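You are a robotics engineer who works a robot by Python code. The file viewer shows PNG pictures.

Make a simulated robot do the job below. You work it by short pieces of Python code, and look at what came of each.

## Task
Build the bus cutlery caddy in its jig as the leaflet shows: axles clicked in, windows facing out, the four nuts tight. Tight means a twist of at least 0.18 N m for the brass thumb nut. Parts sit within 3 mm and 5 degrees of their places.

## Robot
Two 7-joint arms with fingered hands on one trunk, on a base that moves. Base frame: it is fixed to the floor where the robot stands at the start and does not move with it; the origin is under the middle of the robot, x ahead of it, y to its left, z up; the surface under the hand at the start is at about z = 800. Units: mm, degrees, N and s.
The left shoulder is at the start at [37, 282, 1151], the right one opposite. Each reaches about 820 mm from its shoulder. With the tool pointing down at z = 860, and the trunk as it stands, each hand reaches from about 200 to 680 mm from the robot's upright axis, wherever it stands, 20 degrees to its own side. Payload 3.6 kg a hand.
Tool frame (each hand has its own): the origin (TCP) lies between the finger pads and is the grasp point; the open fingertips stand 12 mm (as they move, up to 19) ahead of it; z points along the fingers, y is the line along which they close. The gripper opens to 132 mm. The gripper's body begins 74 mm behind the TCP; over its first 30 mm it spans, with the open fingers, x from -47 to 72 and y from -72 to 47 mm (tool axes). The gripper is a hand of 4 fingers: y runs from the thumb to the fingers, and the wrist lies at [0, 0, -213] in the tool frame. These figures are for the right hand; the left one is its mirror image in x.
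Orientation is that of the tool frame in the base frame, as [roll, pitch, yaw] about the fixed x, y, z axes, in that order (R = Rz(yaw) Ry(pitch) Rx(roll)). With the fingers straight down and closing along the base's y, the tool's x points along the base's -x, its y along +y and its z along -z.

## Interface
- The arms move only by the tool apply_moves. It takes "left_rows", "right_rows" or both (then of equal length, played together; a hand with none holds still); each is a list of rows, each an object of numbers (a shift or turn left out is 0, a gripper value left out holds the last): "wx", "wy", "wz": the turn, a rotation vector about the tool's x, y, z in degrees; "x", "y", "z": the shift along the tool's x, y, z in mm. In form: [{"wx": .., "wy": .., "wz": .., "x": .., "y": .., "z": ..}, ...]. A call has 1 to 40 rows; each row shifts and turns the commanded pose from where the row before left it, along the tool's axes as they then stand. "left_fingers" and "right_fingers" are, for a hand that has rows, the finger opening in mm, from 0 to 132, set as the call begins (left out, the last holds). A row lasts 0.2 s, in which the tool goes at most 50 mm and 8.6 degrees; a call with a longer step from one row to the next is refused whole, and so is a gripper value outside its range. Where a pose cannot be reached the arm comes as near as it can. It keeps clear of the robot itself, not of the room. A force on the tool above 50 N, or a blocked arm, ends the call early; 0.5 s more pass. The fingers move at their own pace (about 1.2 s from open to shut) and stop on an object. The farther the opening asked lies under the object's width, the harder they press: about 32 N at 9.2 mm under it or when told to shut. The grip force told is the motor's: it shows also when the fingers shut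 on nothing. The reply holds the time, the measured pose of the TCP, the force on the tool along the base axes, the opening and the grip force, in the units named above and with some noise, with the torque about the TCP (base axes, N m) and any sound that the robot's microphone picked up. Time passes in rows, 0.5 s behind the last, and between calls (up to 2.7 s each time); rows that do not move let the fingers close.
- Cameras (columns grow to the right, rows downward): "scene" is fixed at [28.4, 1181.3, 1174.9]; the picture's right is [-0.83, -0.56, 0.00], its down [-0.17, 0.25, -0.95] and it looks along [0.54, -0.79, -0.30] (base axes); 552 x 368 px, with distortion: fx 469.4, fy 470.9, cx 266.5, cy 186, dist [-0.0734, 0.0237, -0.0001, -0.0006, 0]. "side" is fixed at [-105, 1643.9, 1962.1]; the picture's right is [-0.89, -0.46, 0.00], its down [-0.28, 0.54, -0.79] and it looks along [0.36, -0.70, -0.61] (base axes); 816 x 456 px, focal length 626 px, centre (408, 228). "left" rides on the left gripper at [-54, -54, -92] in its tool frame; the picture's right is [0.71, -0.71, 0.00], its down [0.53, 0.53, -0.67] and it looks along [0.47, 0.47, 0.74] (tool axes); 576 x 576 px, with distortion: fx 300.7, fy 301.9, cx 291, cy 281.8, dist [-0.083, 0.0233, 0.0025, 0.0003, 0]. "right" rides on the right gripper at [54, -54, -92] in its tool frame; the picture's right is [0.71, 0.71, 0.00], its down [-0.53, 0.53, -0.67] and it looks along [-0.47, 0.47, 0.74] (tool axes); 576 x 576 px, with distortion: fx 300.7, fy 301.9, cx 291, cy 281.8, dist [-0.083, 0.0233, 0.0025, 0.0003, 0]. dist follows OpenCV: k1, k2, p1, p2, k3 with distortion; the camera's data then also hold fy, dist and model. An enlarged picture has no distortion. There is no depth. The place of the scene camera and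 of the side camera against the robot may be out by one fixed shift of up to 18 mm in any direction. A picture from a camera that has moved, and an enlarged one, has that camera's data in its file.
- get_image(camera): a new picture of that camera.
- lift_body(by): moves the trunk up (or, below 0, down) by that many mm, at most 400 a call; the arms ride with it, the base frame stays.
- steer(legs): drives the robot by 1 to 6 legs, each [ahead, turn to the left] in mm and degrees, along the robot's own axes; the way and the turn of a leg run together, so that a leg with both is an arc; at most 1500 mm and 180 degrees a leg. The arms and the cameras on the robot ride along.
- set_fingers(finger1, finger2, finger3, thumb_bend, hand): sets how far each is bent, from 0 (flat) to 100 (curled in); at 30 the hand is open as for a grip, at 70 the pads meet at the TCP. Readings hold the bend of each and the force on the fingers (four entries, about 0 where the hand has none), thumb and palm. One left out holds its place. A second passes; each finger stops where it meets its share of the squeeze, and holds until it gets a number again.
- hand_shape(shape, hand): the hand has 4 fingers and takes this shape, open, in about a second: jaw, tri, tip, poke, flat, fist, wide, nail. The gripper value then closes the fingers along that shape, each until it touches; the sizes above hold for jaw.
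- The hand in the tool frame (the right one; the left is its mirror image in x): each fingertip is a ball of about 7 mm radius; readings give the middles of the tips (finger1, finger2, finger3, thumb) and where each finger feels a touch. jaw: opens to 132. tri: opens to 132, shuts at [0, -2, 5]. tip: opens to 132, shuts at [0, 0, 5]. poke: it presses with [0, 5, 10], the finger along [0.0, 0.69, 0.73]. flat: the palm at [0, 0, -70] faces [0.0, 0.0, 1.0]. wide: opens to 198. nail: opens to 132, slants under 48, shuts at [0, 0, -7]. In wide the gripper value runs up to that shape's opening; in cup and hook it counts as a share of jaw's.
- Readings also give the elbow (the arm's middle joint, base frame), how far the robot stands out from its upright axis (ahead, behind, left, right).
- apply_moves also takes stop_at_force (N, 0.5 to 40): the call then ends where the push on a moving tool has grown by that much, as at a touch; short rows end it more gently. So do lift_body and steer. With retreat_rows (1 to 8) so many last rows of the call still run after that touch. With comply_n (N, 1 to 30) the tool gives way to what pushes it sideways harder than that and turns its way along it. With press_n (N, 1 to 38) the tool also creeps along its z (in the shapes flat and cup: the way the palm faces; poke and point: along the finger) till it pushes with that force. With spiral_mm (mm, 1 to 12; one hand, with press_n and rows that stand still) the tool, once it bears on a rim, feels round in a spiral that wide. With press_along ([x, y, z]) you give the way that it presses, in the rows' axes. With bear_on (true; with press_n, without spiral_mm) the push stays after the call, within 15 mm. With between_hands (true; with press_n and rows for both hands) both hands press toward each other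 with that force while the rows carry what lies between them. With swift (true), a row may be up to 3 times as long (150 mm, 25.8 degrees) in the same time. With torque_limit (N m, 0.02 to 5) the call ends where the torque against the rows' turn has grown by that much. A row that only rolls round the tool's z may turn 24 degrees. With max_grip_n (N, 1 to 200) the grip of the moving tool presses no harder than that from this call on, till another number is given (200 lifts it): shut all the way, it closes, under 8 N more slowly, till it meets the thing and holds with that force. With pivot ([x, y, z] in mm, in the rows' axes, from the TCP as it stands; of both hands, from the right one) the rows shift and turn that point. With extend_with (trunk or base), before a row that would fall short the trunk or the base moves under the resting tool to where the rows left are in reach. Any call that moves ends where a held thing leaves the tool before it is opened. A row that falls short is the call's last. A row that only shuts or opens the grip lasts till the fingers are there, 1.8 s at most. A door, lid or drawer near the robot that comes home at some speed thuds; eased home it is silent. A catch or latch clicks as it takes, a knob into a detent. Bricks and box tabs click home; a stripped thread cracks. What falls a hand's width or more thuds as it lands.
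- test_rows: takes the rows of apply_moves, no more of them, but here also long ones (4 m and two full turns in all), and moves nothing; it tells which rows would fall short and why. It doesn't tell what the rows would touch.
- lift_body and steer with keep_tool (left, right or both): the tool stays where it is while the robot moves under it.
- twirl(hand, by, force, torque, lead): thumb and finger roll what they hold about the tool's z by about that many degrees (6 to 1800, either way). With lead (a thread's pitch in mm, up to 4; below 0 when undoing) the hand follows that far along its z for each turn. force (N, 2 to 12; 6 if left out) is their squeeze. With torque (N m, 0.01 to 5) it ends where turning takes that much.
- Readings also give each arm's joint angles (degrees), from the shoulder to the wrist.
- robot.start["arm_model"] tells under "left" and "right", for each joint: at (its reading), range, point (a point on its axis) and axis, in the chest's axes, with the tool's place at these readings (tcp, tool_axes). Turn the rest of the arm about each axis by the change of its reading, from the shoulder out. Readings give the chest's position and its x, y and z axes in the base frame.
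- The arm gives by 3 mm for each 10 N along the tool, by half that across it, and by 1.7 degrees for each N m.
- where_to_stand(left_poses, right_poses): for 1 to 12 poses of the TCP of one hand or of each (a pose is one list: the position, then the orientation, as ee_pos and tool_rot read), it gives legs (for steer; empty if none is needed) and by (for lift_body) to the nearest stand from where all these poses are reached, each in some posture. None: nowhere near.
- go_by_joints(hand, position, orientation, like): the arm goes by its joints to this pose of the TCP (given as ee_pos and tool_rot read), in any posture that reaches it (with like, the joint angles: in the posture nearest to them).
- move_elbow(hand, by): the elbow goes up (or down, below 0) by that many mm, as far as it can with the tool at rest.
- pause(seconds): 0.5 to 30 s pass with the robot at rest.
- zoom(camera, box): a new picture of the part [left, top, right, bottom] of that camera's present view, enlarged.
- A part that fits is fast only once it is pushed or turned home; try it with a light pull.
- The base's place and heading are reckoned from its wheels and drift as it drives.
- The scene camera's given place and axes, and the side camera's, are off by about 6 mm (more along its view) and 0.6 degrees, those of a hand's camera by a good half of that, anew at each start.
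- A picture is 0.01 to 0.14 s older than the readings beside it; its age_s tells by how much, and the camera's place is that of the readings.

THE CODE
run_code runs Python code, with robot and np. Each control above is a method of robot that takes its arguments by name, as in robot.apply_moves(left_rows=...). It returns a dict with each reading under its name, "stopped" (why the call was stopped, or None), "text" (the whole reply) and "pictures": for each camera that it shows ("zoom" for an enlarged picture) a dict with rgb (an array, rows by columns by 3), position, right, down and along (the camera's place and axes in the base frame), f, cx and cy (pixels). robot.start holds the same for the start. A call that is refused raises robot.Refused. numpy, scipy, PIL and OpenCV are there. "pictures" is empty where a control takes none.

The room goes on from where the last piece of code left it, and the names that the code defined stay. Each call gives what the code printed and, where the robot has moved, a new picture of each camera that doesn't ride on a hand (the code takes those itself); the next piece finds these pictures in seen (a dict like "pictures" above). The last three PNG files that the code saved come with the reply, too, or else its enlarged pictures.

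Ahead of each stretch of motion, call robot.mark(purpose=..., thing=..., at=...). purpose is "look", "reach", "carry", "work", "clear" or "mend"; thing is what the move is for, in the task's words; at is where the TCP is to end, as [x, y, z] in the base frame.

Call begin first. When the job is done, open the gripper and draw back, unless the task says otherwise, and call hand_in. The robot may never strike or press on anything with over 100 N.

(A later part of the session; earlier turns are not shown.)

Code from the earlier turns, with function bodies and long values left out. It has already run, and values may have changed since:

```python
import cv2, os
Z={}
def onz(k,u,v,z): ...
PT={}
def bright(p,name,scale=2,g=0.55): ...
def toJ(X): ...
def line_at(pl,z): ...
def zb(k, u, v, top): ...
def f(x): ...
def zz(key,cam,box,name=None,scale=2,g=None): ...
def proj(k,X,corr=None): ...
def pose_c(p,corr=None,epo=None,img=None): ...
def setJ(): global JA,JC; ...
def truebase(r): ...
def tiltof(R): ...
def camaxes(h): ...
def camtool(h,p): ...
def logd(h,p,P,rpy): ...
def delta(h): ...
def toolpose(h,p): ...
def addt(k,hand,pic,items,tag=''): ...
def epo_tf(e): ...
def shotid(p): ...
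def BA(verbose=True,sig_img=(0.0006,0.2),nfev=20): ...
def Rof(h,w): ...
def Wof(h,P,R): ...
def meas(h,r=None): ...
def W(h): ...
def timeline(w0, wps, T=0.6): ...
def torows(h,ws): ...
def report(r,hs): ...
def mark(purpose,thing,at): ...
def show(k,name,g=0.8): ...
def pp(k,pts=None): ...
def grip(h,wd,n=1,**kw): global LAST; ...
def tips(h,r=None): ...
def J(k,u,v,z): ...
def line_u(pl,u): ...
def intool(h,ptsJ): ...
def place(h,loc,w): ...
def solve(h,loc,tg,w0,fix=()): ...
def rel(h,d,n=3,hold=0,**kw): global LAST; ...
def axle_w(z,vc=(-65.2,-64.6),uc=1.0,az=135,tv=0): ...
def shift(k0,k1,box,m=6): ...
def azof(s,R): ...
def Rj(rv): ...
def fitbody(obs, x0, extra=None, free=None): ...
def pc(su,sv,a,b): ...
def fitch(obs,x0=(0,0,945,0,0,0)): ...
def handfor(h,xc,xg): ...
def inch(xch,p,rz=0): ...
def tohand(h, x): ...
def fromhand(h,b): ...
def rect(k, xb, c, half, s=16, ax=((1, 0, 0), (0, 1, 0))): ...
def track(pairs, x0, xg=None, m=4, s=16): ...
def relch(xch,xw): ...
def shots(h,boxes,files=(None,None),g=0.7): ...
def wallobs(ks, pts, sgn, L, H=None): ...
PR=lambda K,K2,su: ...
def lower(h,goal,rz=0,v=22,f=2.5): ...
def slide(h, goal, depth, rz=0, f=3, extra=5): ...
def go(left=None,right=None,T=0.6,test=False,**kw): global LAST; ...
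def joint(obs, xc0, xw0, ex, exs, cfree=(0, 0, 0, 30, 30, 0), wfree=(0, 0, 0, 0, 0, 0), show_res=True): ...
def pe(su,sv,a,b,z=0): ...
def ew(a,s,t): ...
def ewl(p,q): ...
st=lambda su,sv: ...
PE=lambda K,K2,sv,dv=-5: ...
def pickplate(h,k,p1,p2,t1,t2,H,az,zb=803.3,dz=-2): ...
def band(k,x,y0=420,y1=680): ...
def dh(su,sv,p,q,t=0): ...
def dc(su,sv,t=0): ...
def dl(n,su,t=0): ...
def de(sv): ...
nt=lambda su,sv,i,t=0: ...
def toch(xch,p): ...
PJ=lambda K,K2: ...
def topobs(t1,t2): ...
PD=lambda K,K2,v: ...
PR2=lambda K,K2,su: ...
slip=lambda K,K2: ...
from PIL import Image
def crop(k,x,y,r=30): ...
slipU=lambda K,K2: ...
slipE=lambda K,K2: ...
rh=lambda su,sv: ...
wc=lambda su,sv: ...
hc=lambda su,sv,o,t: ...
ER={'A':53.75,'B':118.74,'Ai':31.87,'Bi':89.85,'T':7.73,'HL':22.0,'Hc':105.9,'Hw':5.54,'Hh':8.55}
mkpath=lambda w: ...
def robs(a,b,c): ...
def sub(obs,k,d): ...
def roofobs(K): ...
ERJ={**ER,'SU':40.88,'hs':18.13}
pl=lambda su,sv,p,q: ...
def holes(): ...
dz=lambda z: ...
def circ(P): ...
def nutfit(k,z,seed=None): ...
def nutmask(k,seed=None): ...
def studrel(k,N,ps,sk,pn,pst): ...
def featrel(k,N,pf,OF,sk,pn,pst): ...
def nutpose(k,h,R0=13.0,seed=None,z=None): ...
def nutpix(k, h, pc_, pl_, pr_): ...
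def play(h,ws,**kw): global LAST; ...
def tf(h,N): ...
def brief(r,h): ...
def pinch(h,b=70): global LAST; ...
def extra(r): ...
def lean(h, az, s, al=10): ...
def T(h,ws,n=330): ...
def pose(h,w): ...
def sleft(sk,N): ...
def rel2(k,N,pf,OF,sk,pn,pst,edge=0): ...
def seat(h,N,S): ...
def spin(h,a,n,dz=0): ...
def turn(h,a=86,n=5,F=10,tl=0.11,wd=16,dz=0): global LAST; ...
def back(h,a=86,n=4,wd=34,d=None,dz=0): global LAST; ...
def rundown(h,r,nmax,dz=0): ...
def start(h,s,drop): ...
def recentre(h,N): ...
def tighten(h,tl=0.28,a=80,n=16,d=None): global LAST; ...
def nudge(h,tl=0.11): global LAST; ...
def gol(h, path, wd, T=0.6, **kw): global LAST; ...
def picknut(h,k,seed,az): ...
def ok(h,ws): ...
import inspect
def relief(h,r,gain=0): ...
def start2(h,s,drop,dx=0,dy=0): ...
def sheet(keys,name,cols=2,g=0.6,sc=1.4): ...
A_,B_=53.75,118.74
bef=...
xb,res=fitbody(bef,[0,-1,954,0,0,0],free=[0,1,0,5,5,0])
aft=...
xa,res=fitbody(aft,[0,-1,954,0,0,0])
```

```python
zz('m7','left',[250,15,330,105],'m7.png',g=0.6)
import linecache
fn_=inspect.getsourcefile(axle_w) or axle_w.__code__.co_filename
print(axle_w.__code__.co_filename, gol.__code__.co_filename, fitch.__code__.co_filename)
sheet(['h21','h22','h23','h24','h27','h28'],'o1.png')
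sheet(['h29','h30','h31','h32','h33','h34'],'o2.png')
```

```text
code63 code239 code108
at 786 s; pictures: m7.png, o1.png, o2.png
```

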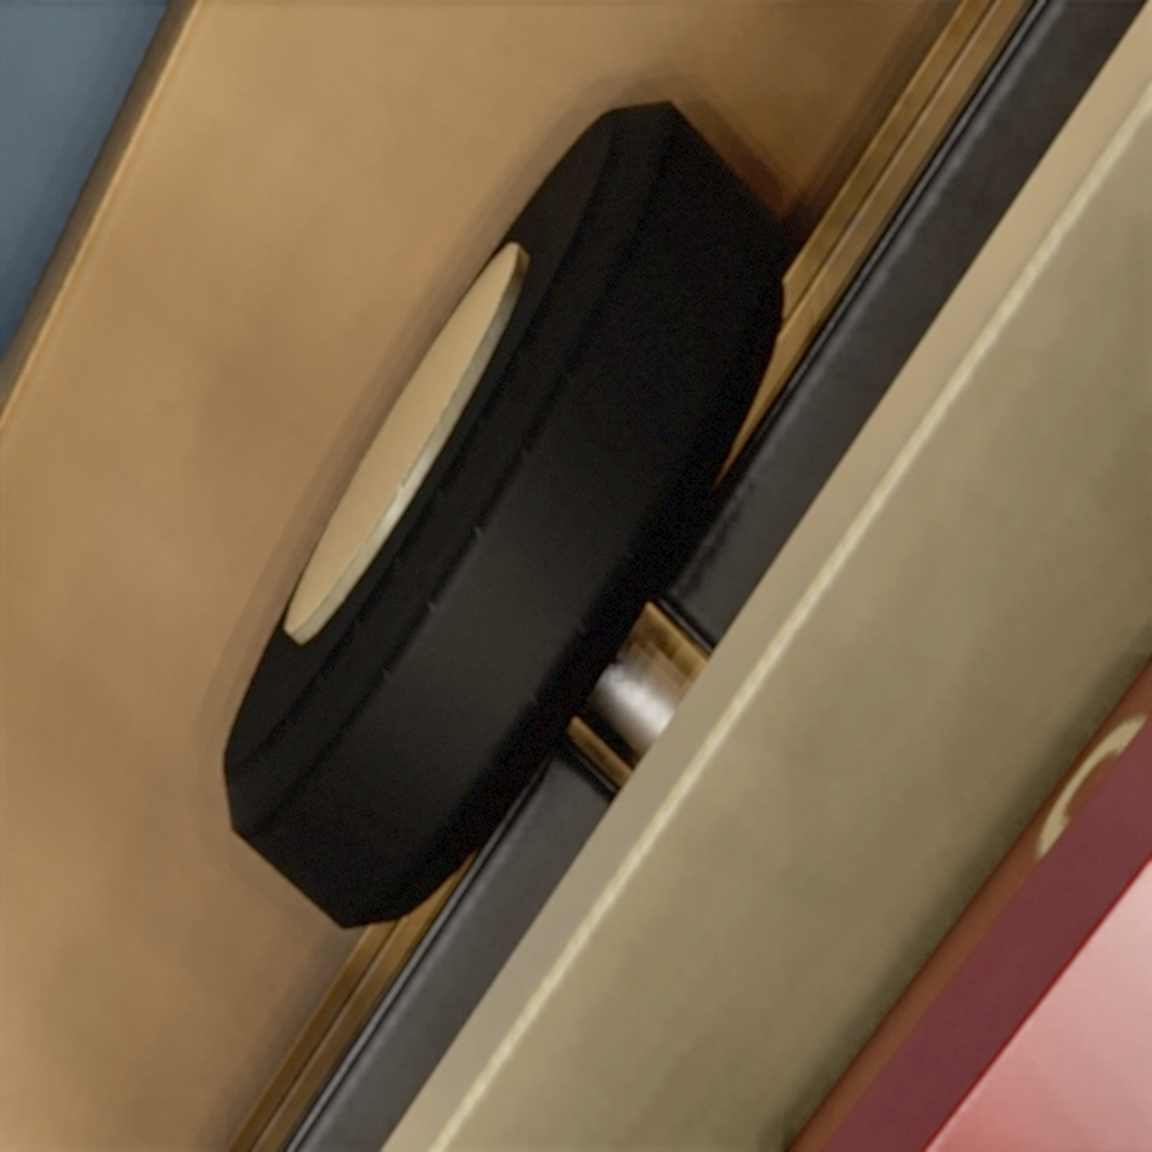

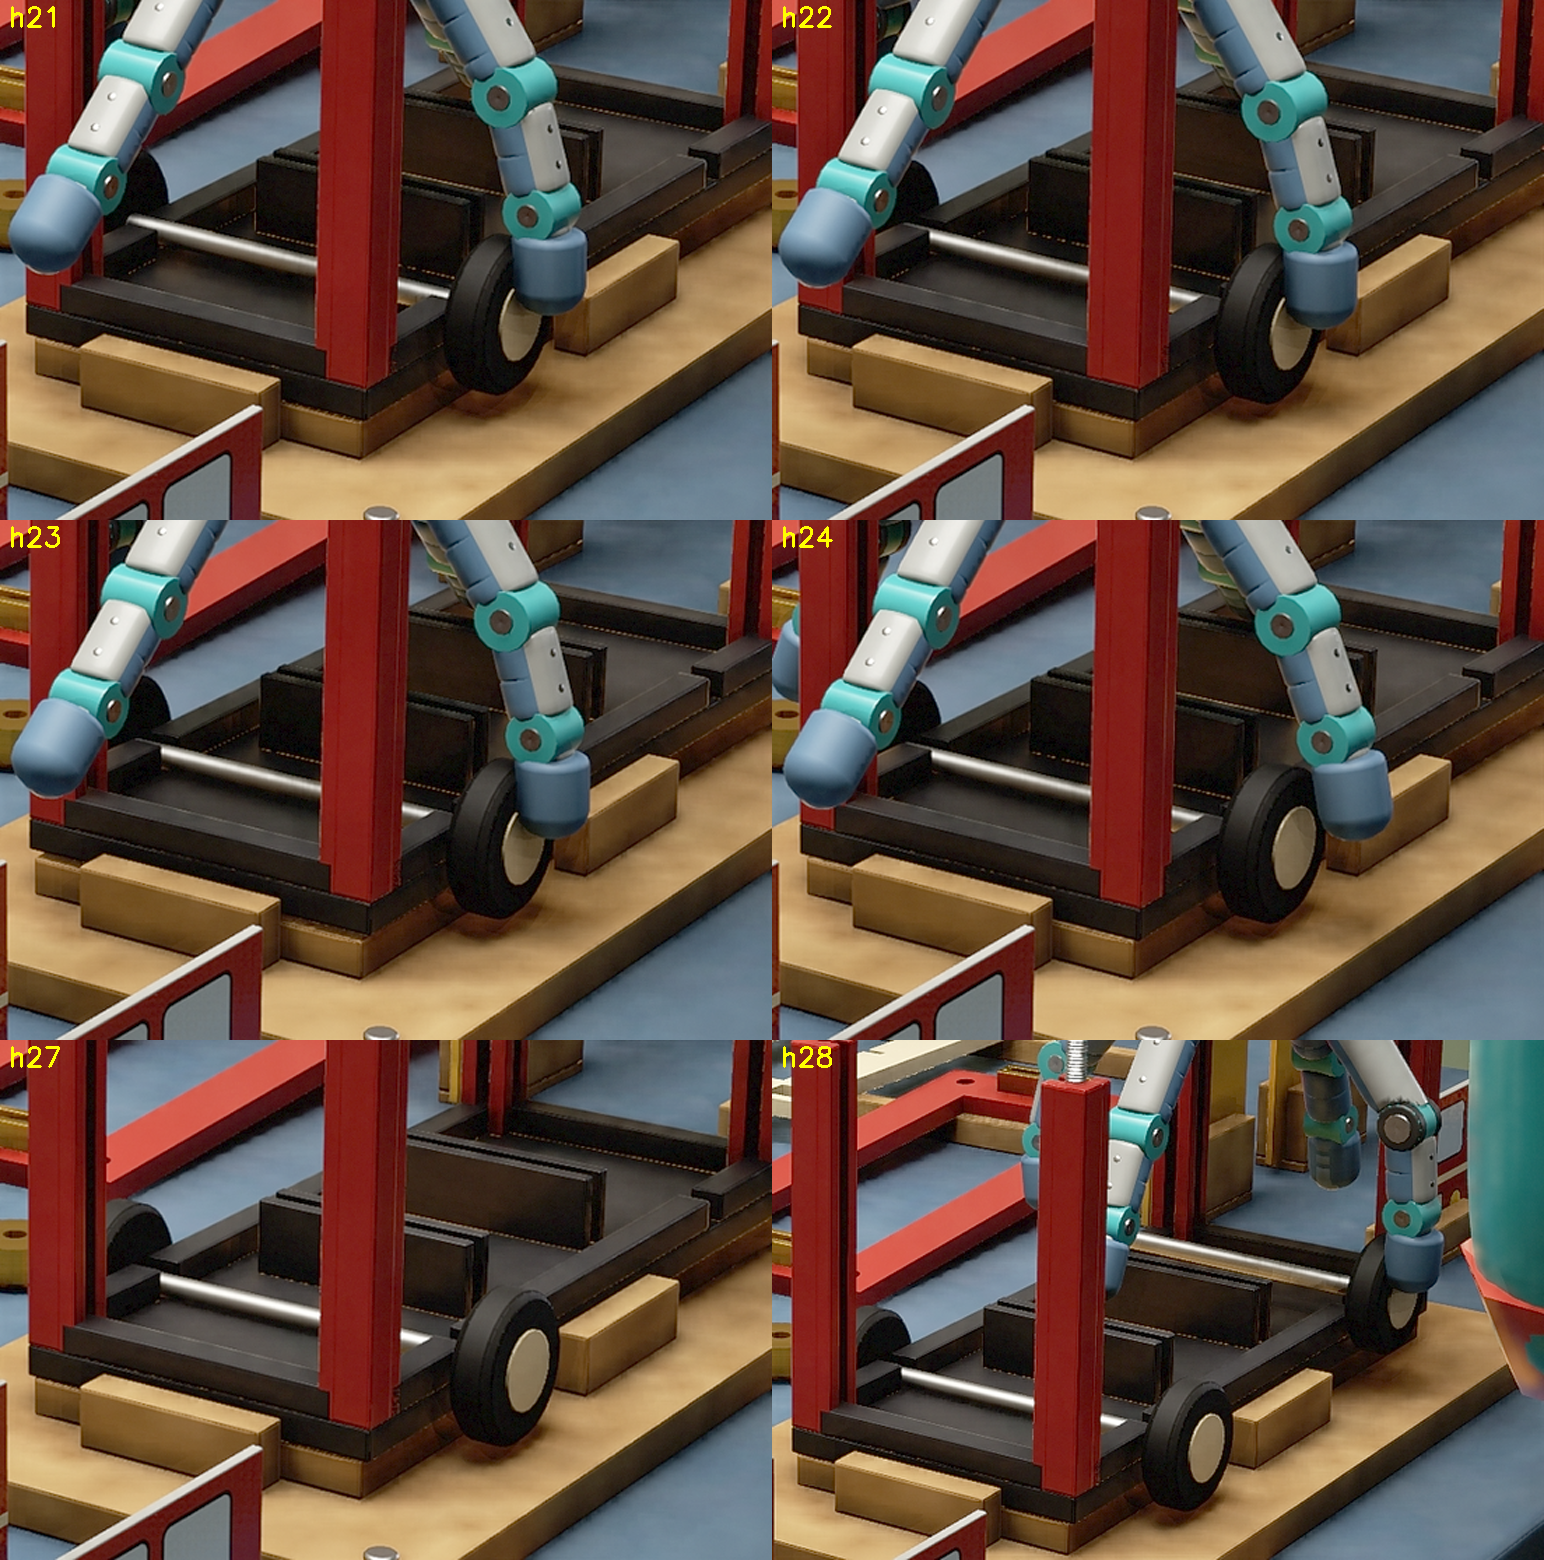

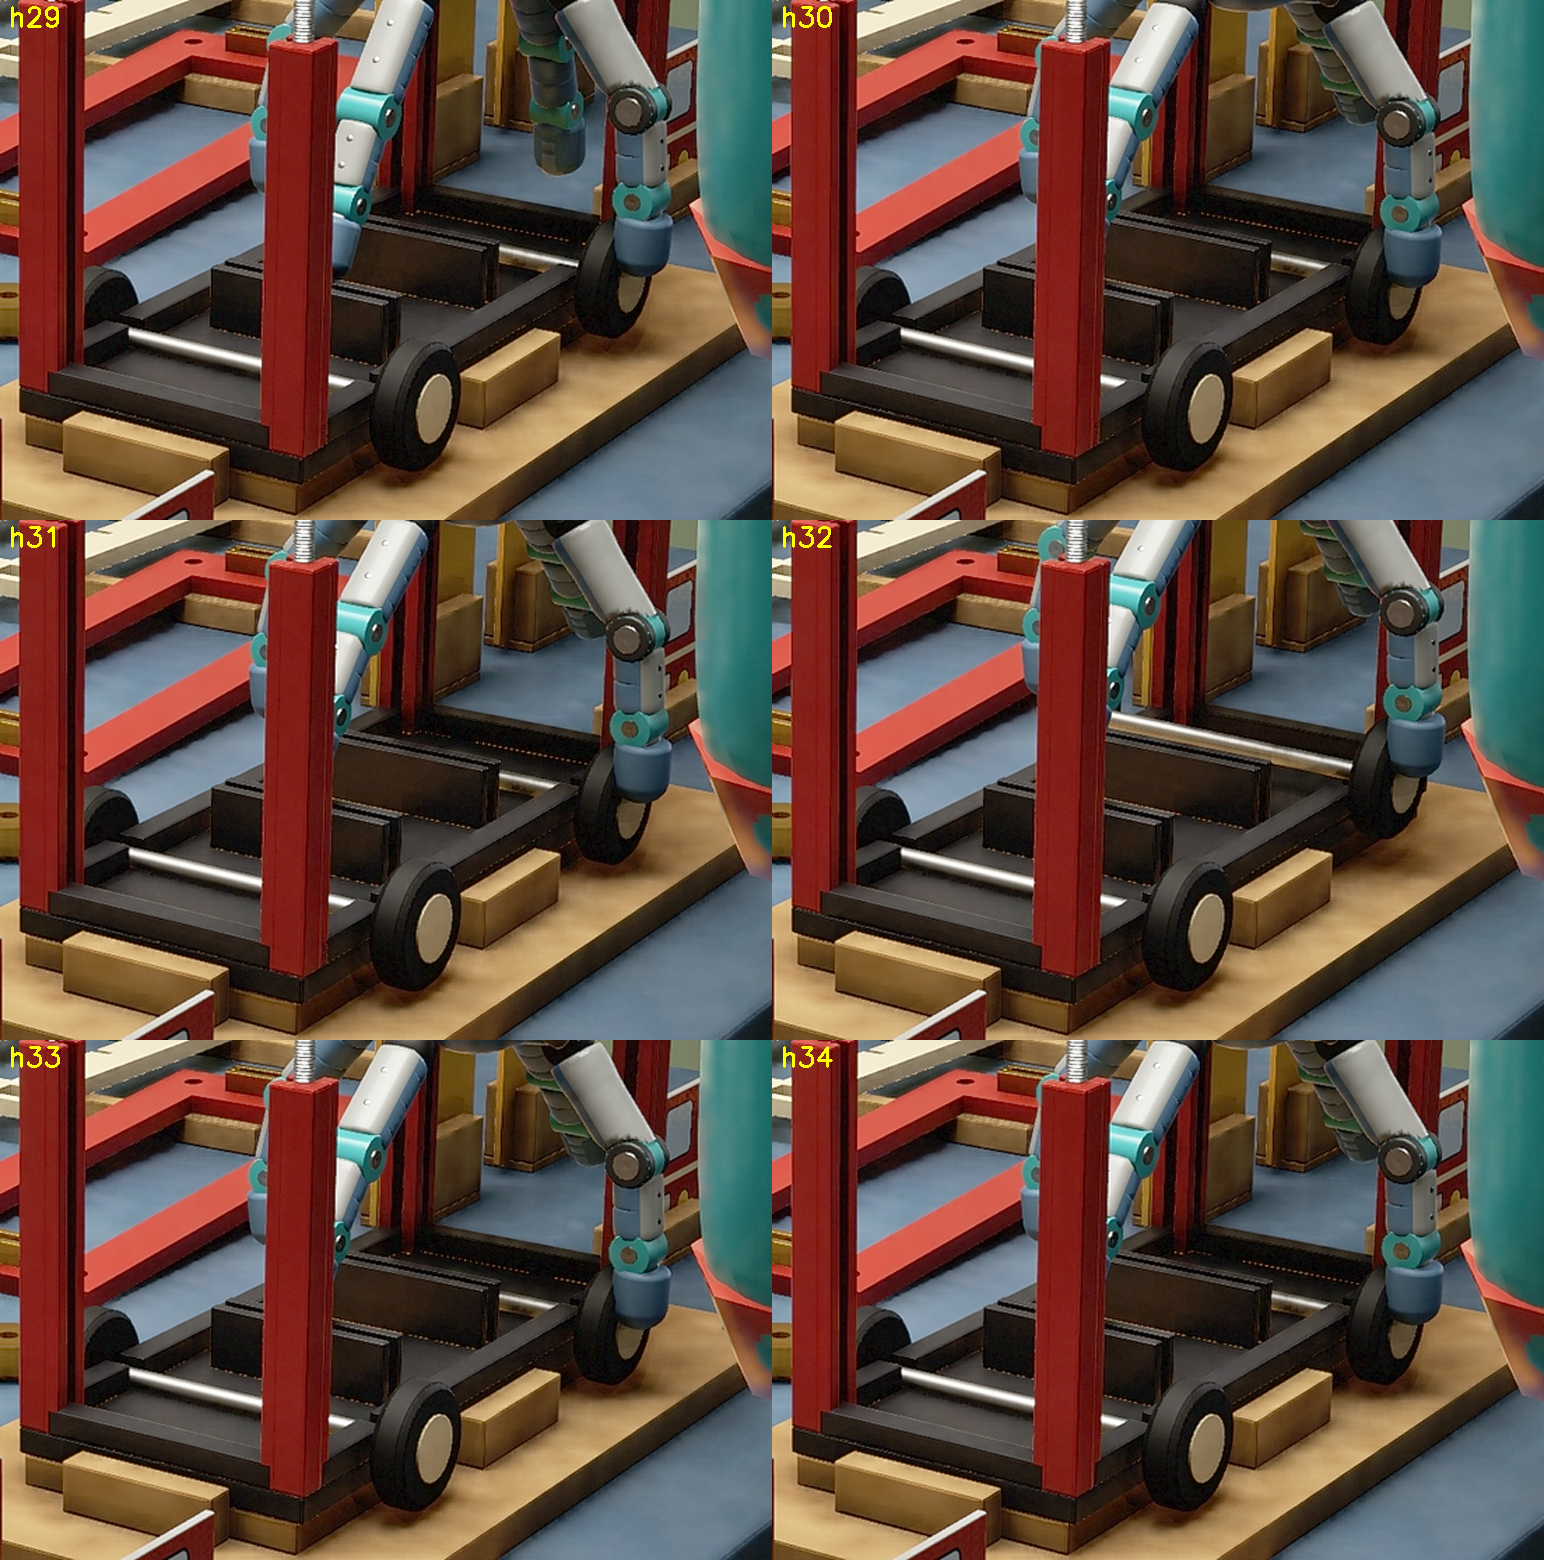

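```python
mark('mend','bus back down into its jig',(31.5,104,972))
r=rel('left',[-10,0.5,0,0,0,0],n=10,hold=2); tips('left',r)
zz('m8','scene',[270,110,410,255],'m8.png',g=0.7); zz('m9','left',[200,160,376,336],'m9.png'); zz('m10','side',[395,165,515,285],'m10.png',g=0.7)
```

```text
t 788.6 stopped None
left W[ 30.15 102.93 971.16 -54.43   9.71  -1.79] err[-1.65 -1.18 -0.74 -0.1   0.06  0.09] F[ 0.52 -0.27 -0.4 ] M[ 0.   -0.01 -0.02] w 14.4 g 0.0 q[ 84  14 -99  89 -88  68 -22]
left joints allow a turn about the tool's z of: [150.0, -190.0]
tips [[-96.1, 0.2, -10.1], [0.2, 13.2, 5.2], [96.5, 0.3, -9.3], [0.9, -14.9, 4.7]] forces [0.0, 0.0, 0.0, 0.0, 0.0, 0.0] bend [5.0, 66.0, 6.0, 65.0] {}
at 789 s; pictures: scene, side, m8.png, m9.png, m10.png
```

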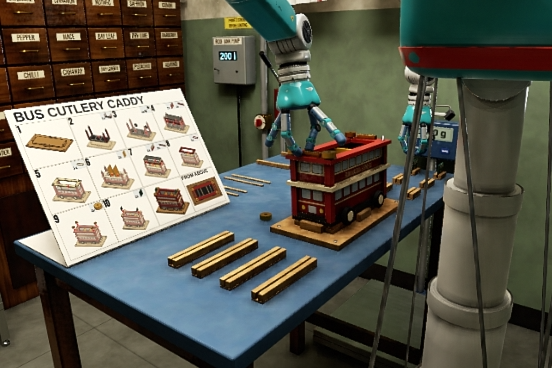

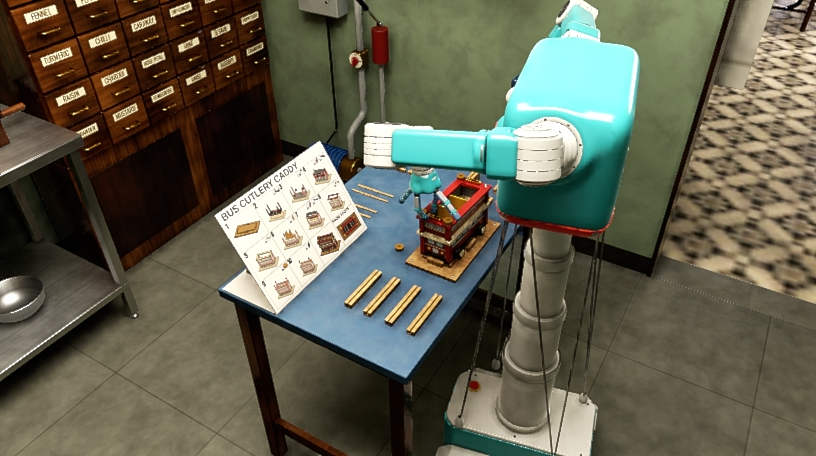

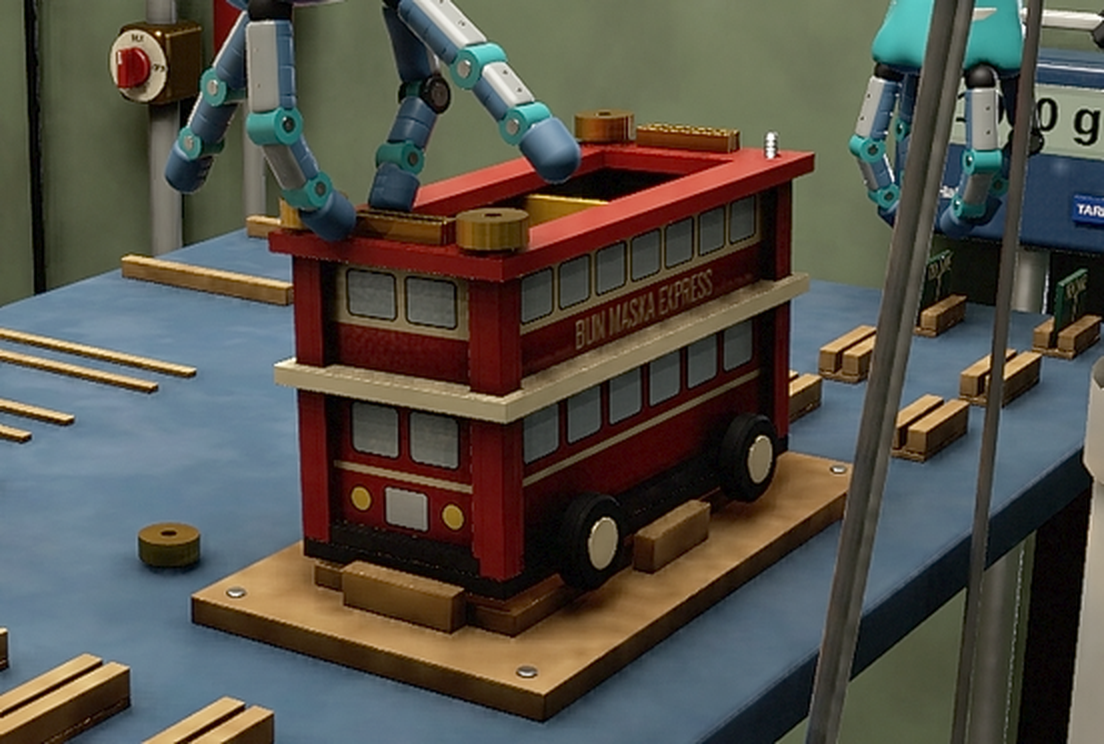

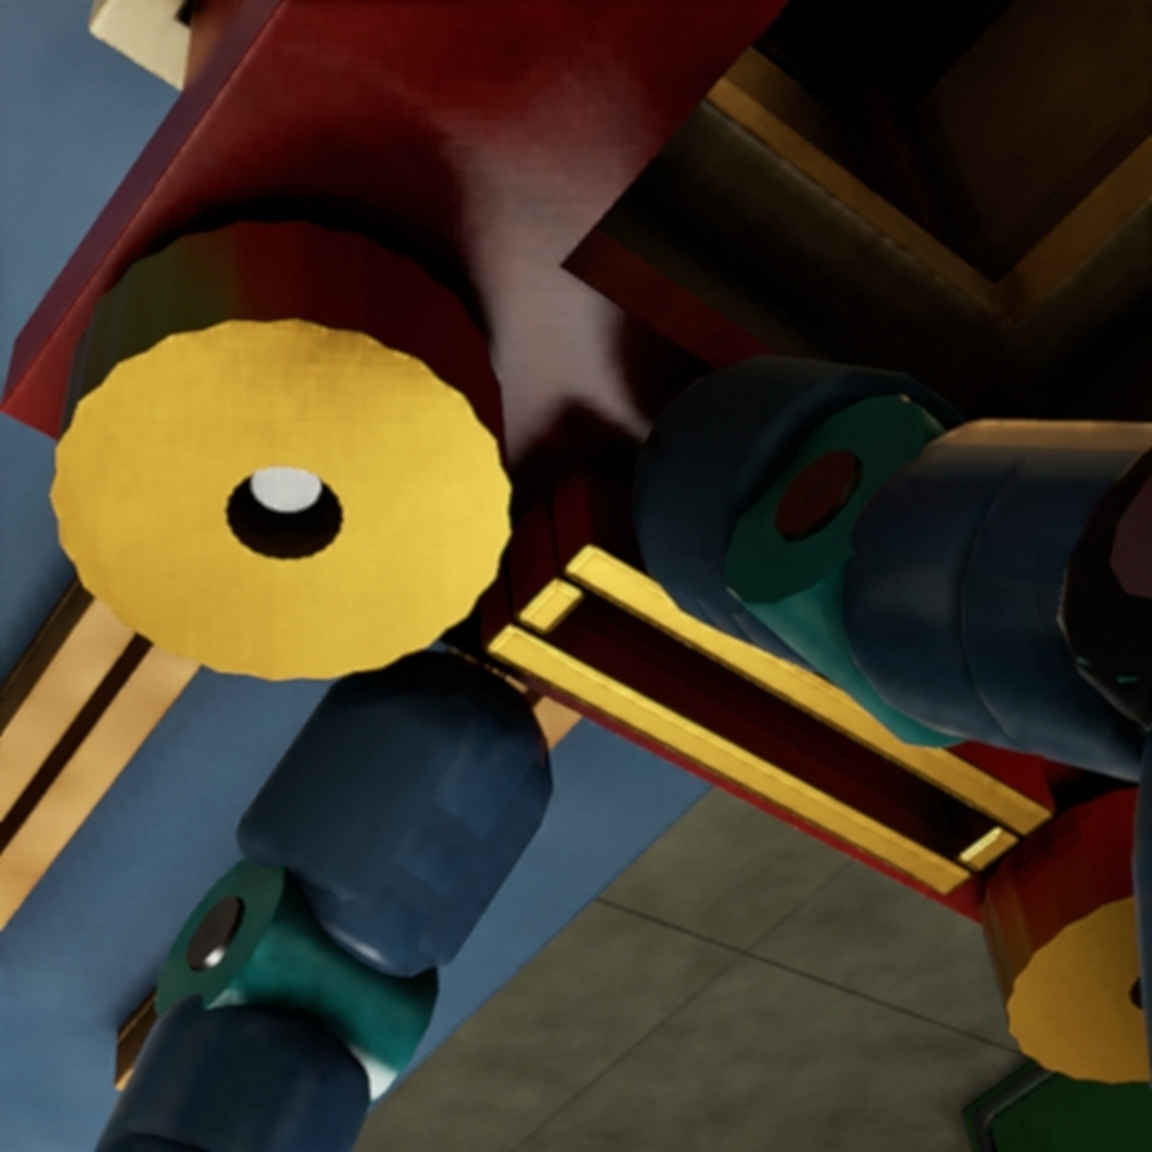

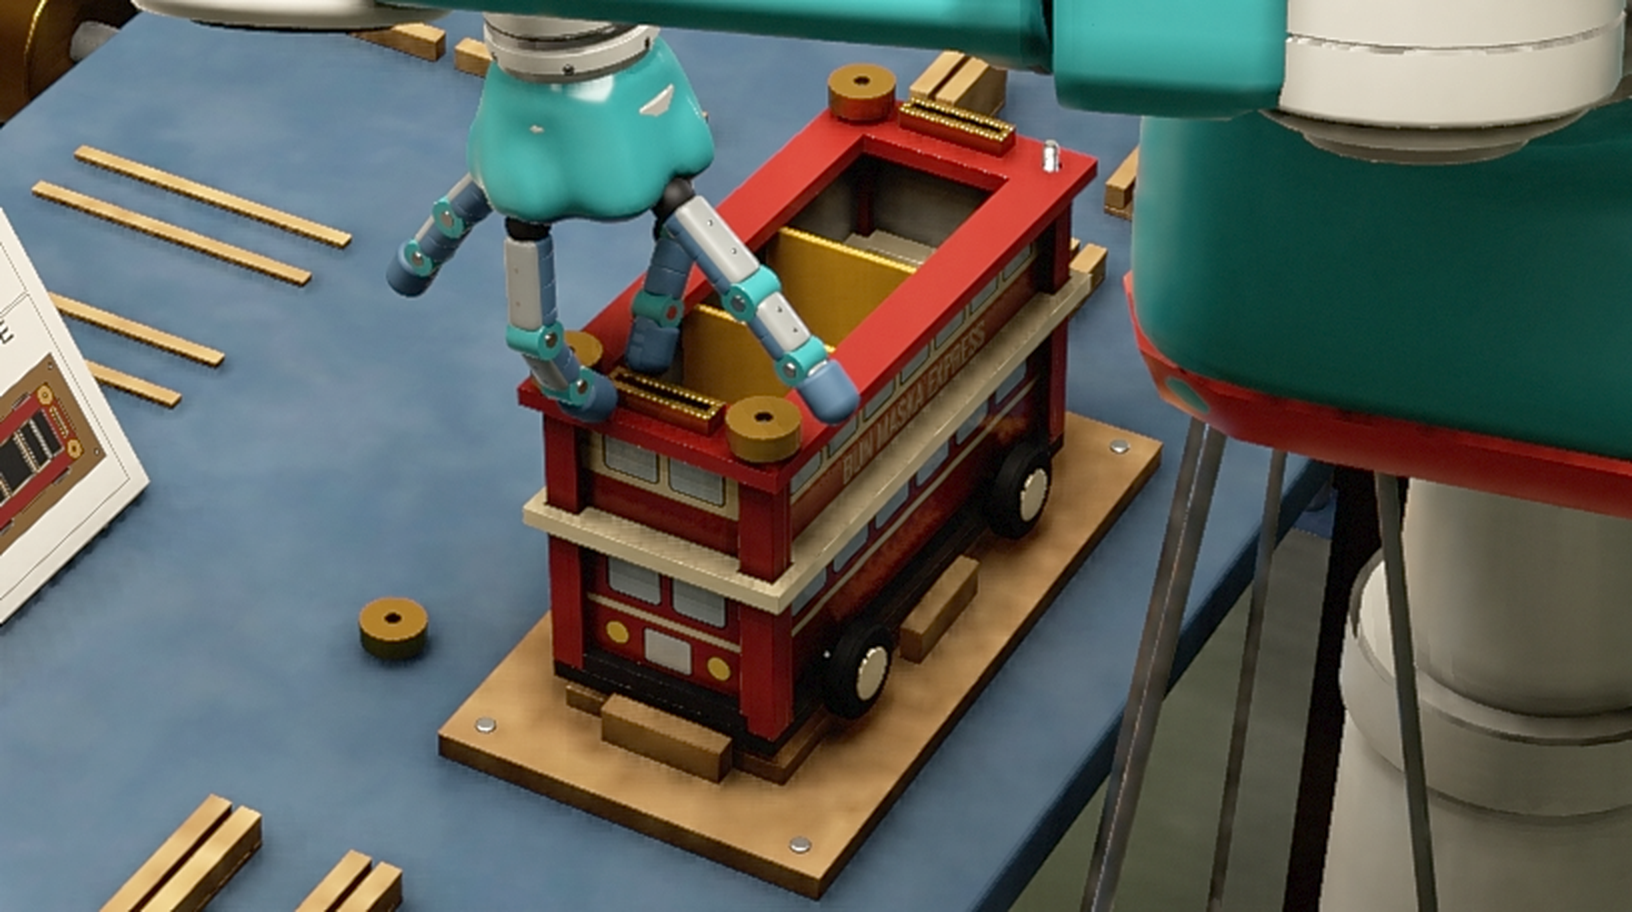

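```python
print({k:toJ(v).round(1).tolist() for k,v in PT.items()})
aft=[('m8',(269,235),(A_,B_,0)),('m8',(502,263),(-A_,B_,0)),('m8',(814,154),(-A_,-B_,0)),('m8',(771,133),(-40.88,-105.93,10.4)),('m8',(603,113),(40.88,-105.93,13)),('m8',(493,215),(-40.88,105.93,13)),
('m10',(862,81),(40.88,-105.93,13)),('m10',(764,416),(-40.88,105.93,13)),('m10',(1050,143),(-40.88,-105.93,10.4)),('m10',(518,393),(A_,B_,0)),('m10',(782,474),(-A_,B_,0)),('m10',(1098,159),(-A_,-B_,0))]
xa,res=fitbody(aft,[0,-1,954,0,0,0]); print('now',xa.round(2),res.round(1).ravel())
zz('m11','scene',[345,200,390,230],'m11.png',g=0.45)
zz('m12','side',[445,228,485,268],'m12.png',g=0.5)
for z in (811,812):
    b=J('m5',460,497,z); print('stop outer front bottom',b,'inner',J('m5',389,484,z),'rear',J('m5',657,372,z),'top z',zb('m5',463,374,onz('m5',460,497,z)))
    print('plinth near front bottom',J('m2',532,538,z),zb('m2',532,497,onz('m2',532,538,z)),'far',J('m2',142,438,z),'front stop',J('m2',411,532,z),J('m2',434,516,z),J('m2',197,478,z))
```

```text
{'J1': [66.3, -138.2, 811.4], 'J2': [-65.8, -138.2, 811.4], 'J3': [-65.8, 138.3, 811.5], 'J4': [66.3, 138.0, 811.5], 'N1': [126.0, 7.9, 811.3], 'N2': [115.9, 459.8, 811.3], 'N4': [-79.4, 434.6, 811.2], 'S1': [242.0, 144.4, 941.5], 'S2': [161.7, 142.9, 941.5], 'S4': [243.0, 355.3, 941.5], 'S3': [160.9, 355.6, 941.5], 'RH1': [234.8, -280.5, 820.2], 'RH2': [153.1, -281.0, 820.2], 'RH3': [151.4, -70.5, 807.1], 'RH4': [233.4, -69.7, 807.2], 'DC1': [383.7, -455.8, 818.8], 'DC2': [277.3, -455.9, 818.7], 'DC3': [277.2, -217.1, 818.7], 'DC4': [384.7, -217.2, 818.7], 'N3': [65.0, 450.4, 811.3], 'B2': [-79.8, -149.9, 810.4], 'B1': [79.3, -150.0, 810.4], 'P2': [-45.7, -112.6, 820.2], 'P1': [45.5, -113.3, 820.1], 'E1a': [5.0, -267.2, 858.3], 'E1b': [5.1, -193.0, 858.2],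 'U1b': [-69.9, -193.1, 846.5], 'E2a': [4.9, -366.9, 858.3], 'E2b': [4.9, -293.2, 858.4], 'U1a': [-69.9, -266.9, 846.3], 'U2a': [-70.3, -366.8, 846.3], 'U2b': [-70.0, -293.0, 846.3], 'G1a': [4.4, -448.0, 839.3], 'G1b': [4.3, -411.1, 839.4], 'G2b': [-70.1, -411.0, 839.5], 'B3': [-80.0, 150.0, 810.4], 'P3': [-45.8, 112.8, 820.1], 'W2a': [-4.6, 198.7, 858.2], 'W2b': [-4.7, 401.9, 858.3], 'W3a': [60.7, 198.4, 846.1], 'G2a': [-72.0, -445.2, 839.4], 'D1b': [100.1, -192.6, 917.6], 'D1a': [100.5, -267.6, 917.5], 'D2b': [100.3, -293.6, 917.5], 'D2a': [100.1, -367.9, 917.6], 'W1b': [-69.2, 401.6, 858.2], 'W1a': [-69.9, 198.7, 858.2], 'W3b': [60.4, 401.9, 846.3], 'W4b': [120.8, 401.3, 846.3], 'W4a': [120.1, 198.7, 846.2], 'B4': [79.4, 150.0, 810.4], 'P4': [45.5, 113.1, 820.2], 'RibA': [231.8, 223.7, 826.4], 'Nt3': [241.8, 316.6, 813.9], 'Ax1': [405.7, -101.5, 818.0], 'T1': [41.4, -107.5, 963.1], 'T2': [-40.2, -106.9, 963.1], 'T4': [43.5, 104.4, 963.0], 'T3': [-38.5, 104.8, 963.1], 'K1': [425.9, -119.2, 799.8], 'K2': [285.5, -119.8, 801.8]}
now [  6.16  -1.09 955.19   0.13   3.17  -2.84] [ 1.  -0.   1.9 -2.2 -1.7 -1.  -0.2 -1.1  1.5  2.5 -0.1  0.7  0.5  1.2  0.7  1.5  0.6 -0.9  1.5 -2.9 -3.7  3.  -2.  -0.6]
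stop outer front bottom [-57.8   24.33 811.  ] inner [-49.45  25.38 811.  ] rear [-58.01 -24.59 811.  ] top z 825.810220477613
plinth near front bottom [-45.59 112.1  811.  ] 819.5523151436703 far [ 45.37 113.5  811.  ] front stop [-25.09 123.2  811.  ] [-24.52 113.78 811.  ] [ 24.14 124.68 811.  ]
stop outer front bottom [-58.93  26.62 812.  ] inner [-50.61  27.67 812.  ] rear [-59.15 -22.16 812.  ] top z 826.7689432224174
plinth near front bottom [-46.76 114.14 812.  ] 820.528479165318 far [ 43.94 115.54 812.  ] front stop [-26.32 125.22 812.  ] [-25.75 115.82 812.  ] [ 22.77 126.69 812.  ]
at 789 s; pictures: m11.png, m12.png
```

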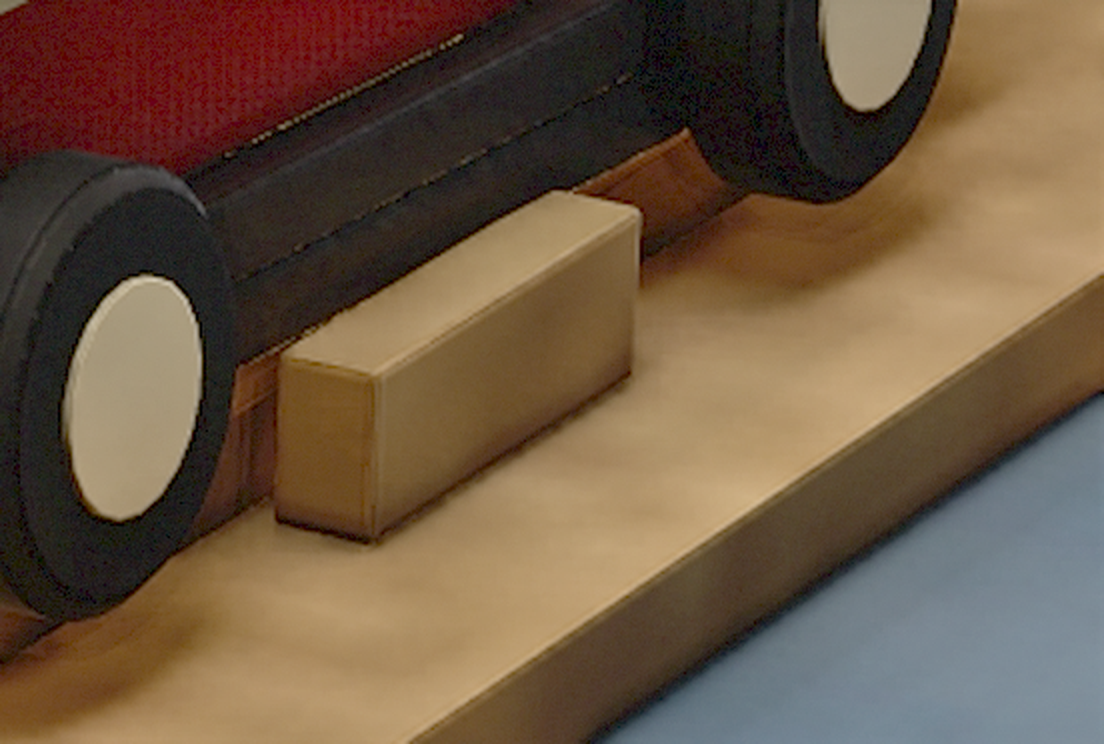

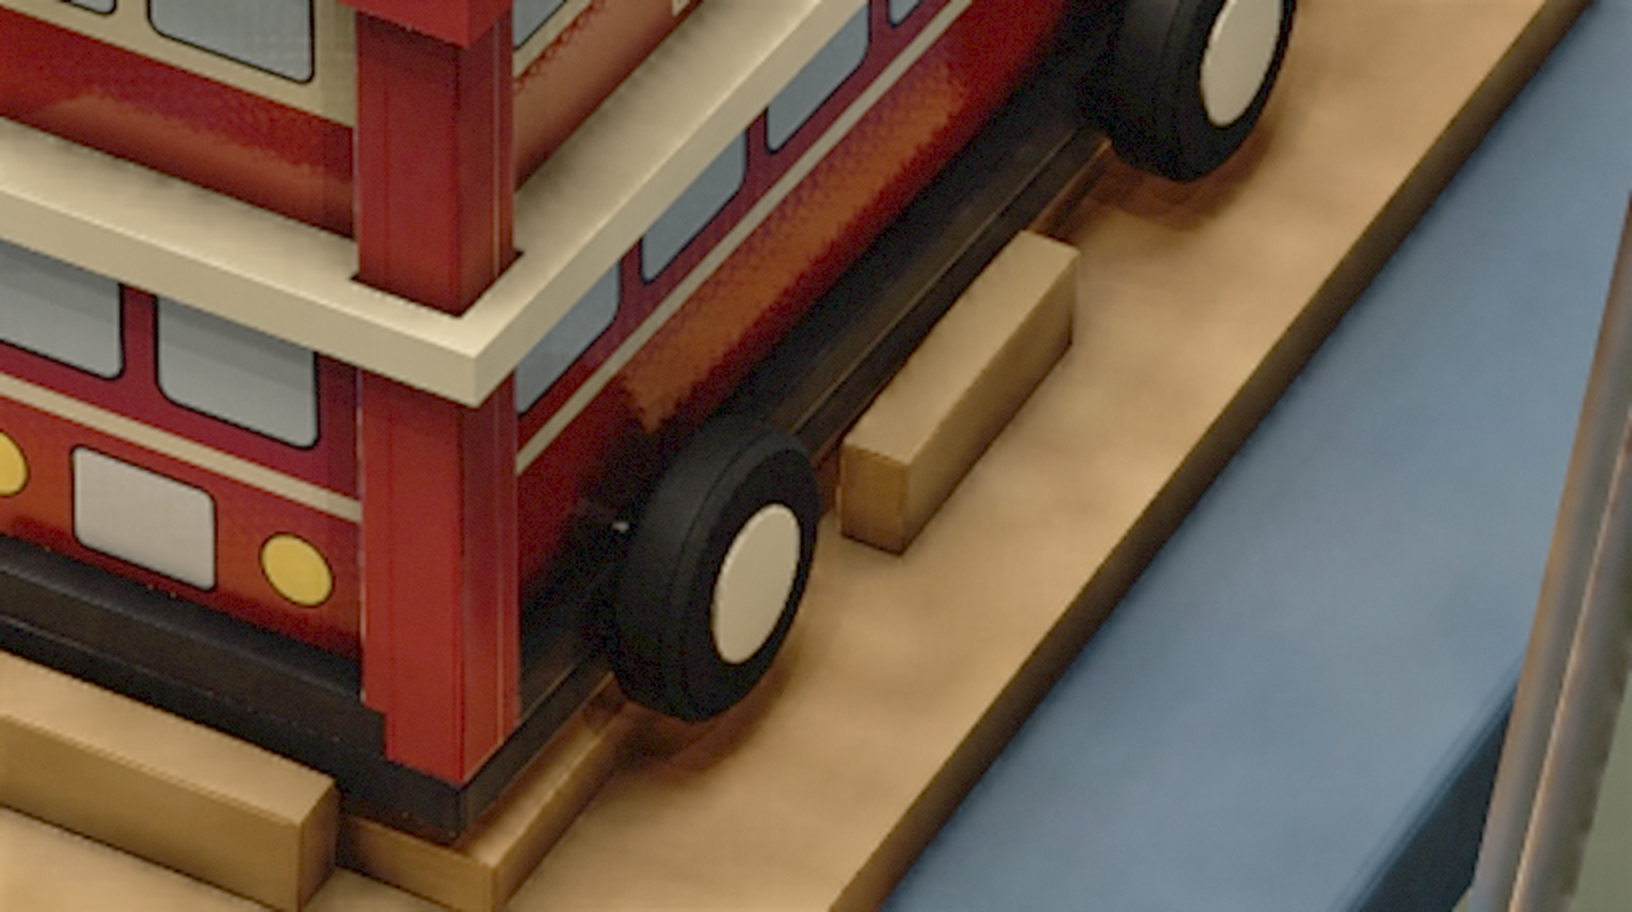

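```python
print(toJ(np.array([167.7,376.6,800])))
def spare(h,w,sgn,loc=(96,0,-9)): return place(h,[np.array([sgn*loc[0],loc[1],loc[2]])],w)[0]
def wspare(h,tip,az,sgn,tu=0,tv=0,loc=(96,0,-9)):
    w=np.array([0,0,0,az,tu,tv],float); w[:3]=np.array(tip)-spare(h,w,sgn,loc); return w
for az,sg in ((225,-1),(240,-1),(255,-1),(270,-1),(285,-1),(45,1),(75,1),(90,1)):
    w=wspare('right',(-66,-106,848),az,sg)
    print(az,w.round(0),end=' '); T('right',[(4,-426,905,190,0,0),(-100,-330,905,(az+190)/2,0,0),(w[0],w[1]-50,880,az,0,0),tuple(w)],200)
```

```text
[-288.39   34.06  800.  ]
225 [-162. -106.  839.  225.    0.    0.] every row is in reach
240 [-159. -131.  839.  240.    0.    0.] every row is in reach
255 [-149. -154.  839.  255.    0.    0.] every row is in reach
270 [-134. -174.  839.  270.    0.    0.] every row is in reach
285 [-114. -189.  839.  285.    0.    0.] every row is in reach
45 [-162. -106.  839.   45.    0.    0.] every row is in reach
75 [-149. -154.  839.   75.    0.    0.] every row is in reach
90 [-134. -174.  839.   90.    0.    0.] every row is in reach
at 789 s; pictures: scene, side
```

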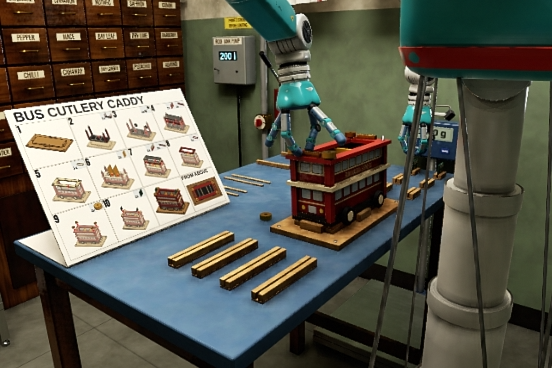

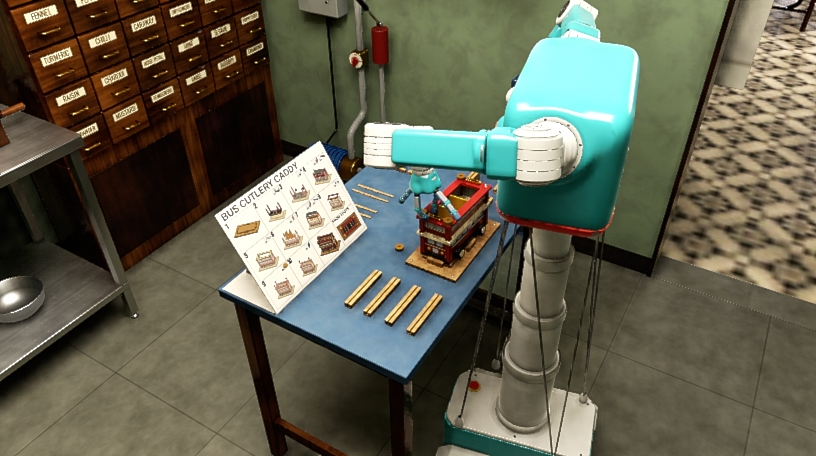

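```python
def tst(h,tip,phi,sg,pre):
    # phi: direction from the TCP to the tip
    az=(phi+45 if sg==1 else phi+225) if h=='right' else (phi+135 if sg==1 else phi-45)
    c=W(h)[3]; lo,hi=((90,450) if h=='right' else (-200,160))
    az=(az-lo)%360+lo
    w=wspare(h,tip,az,sg)
    ws=[(*p,az,0,0) if len(p)==3 else p for p in pre(w)]+[tuple(w)]
    t=robot.test_rows(**{h+'_rows':torows(h,[np.array(x,float) for x in [W(h)]+ws])})['text'].split('\n')[0]
    print(h,tip[:2],'phi',phi,'sg',sg,w[:4].round(0),'OK' if 'every row' in t else t[:260])
for phi in (45,60,75): tst('right',(-57,64,857),phi,-1,lambda w:[(-100,-330,905,200,0,0),(w[0],-150,880)])
for phi in (0,30,60): tst('right',(-57,-64,857),phi,-1,lambda w:[(-100,-330,905,200,0,0),(w[0],-200,880)])
for phi in (180,150,120): tst('right',(57,64,857),phi,1,lambda w:[(100,-330,905,200,0,0),(w[0],-150,900)])
for phi in (180,150,120): tst('right',(57,-64,857),phi,1,lambda w:[(100,-330,905,200,0,0),(w[0],-200,900)])
for phi in (180,210,240): tst('left',(57,64,857),phi,1,lambda w:[(100,120,1000),(w[0],w[1],950)])
for phi in (180,210,240): tst('left',(57,64,857),phi,-1,lambda w:[(100,120,1000),(w[0],w[1],950)])
for phi in (-30,-45,-60): tst('left',(-57,64,857),phi,-1,lambda w:[(0,200,1000),(w[0],w[1]+50,950)])
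for phi in (-30,-45,-60): tst('left',(-57,64,857),phi,1,lambda w:[(0,200,1000),(w[0],w[1]+50,950)])
for phi in (-60,-75): tst('left',(-57,-64,857),phi,-1,lambda w:[(0,200,1000),(w[0],w[1]+150,900)])
for phi in (240,255): tst('left',(57,-64,857),phi,-1,lambda w:[(100,120,1000),(w[0],w[1]+100,900)])
```

```text
right (-57, 64) phi 45 sg -1 [-125.   -4.  848.  270.] OK
right (-57, 64) phi 60 sg -1 [-105.  -19.  848.  285.] OK
right (-57, 64) phi 75 sg -1 [-82. -29. 848. 300.] OK
right (-57, -64) phi 0 sg -1 [-153.  -64.  848.  225.] OK
right (-57, -64) phi 30 sg -1 [-140. -112.  848.  255.] OK
right (-57, -64) phi 60 sg -1 [-105. -147.  848.  285.] OK
right (57, 64) phi 180 sg 1 [153.  64. 848. 225.] OK
right (57, 64) phi 150 sg 1 [140.  16. 848. 195.] right hand would fall short: row 3 (row 3: the arm would meet the other arm; short by 15.0 mm and 0.0 degrees; the last pose is in reach with the trunk moved by 50.0 mm; with extend_with the robot looks for a place from which the rows are in reach)
right (57, 64) phi 120 sg 1 [105. -19. 848. 165.] OK
right (57, -64) phi 180 sg 1 [153. -64. 848. 225.] OK
right (57, -64) phi 150 sg 1 [ 140. -112.  848.  195.] OK
right (57, -64) phi 120 sg 1 [ 105. -147.  848.  165.] OK
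left (57, 64) phi 180 sg 1 [153.  64. 848. -45.] left hand would fall short: row 3 (row 3: the arm would meet the robot's body; short by 44.0 mm and 0.0 degrees; the last pose is in reach with the trunk moved by -100.0 mm; with extend_with the robot looks for a place from which the rows are in reach)
left (57, 64) phi 210 sg 1 [140. 112. 848. -15.] OK
left (57, 64) phi 240 sg 1 [105. 147. 848.  15.] OK
left (57, 64) phi 180 sg -1 [153.  64. 848. 135.] left hand would fall short: row 1, 2, 3 (row 1: joint 7 at its end (1 is at the shoulder); short by 9.0 mm and 21.0 degrees; the last pose is in reach with the trunk moved by -100.0 mm; with extend_with the robot looks for a place from which the rows are in re
left (57, 64) phi 210 sg -1 [ 140.  112.  848. -195.] left hand would fall short: row 2, 3 (row 2: joint 7 at its end (1 is at the shoulder); short by 24.0 mm and 0.0 degrees; another posture of the arm reaches the last pose; with extend_with the robot looks for a place from which the rows are in reach)
left (57, 64) phi 240 sg -1 [ 105.  147.  848. -165.] OK
left (-57, 64) phi -30 sg -1 [-140.  112.  848.  -75.] OK
left (-57, 64) phi -45 sg -1 [-125.  132.  848.  -90.] OK
left (-57, 64) phi -60 sg -1 [-105.  147.  848. -105.] OK
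left (-57, 64) phi -30 sg 1 [-140.  112.  848.  105.] OK
left (-57, 64) phi -45 sg 1 [-125.  132.  848.   90.] OK
left (-57, 64) phi -60 sg 1 [-105.  147.  848.   75.] OK
left (-57, -64) phi -60 sg -1 [-105.   19.  848. -105.] OK
left (-57, -64) phi -75 sg -1 [ -82.   29.  848. -120.] OK
left (57, -64) phi 240 sg -1 [ 105.   19.  848. -165.] left hand would fall short: row 3 (row 3: the arm would meet the robot's body; short by 26.0 mm and 0.0 degrees; the last pose is in reach with the trunk moved by -100.0 mm; with extend_with the robot looks for a place from which the rows are in reach)
left (57, -64) phi 255 sg -1 [  82.   29.  848. -150.] OK
at 789 s; pictures: scene, side
```

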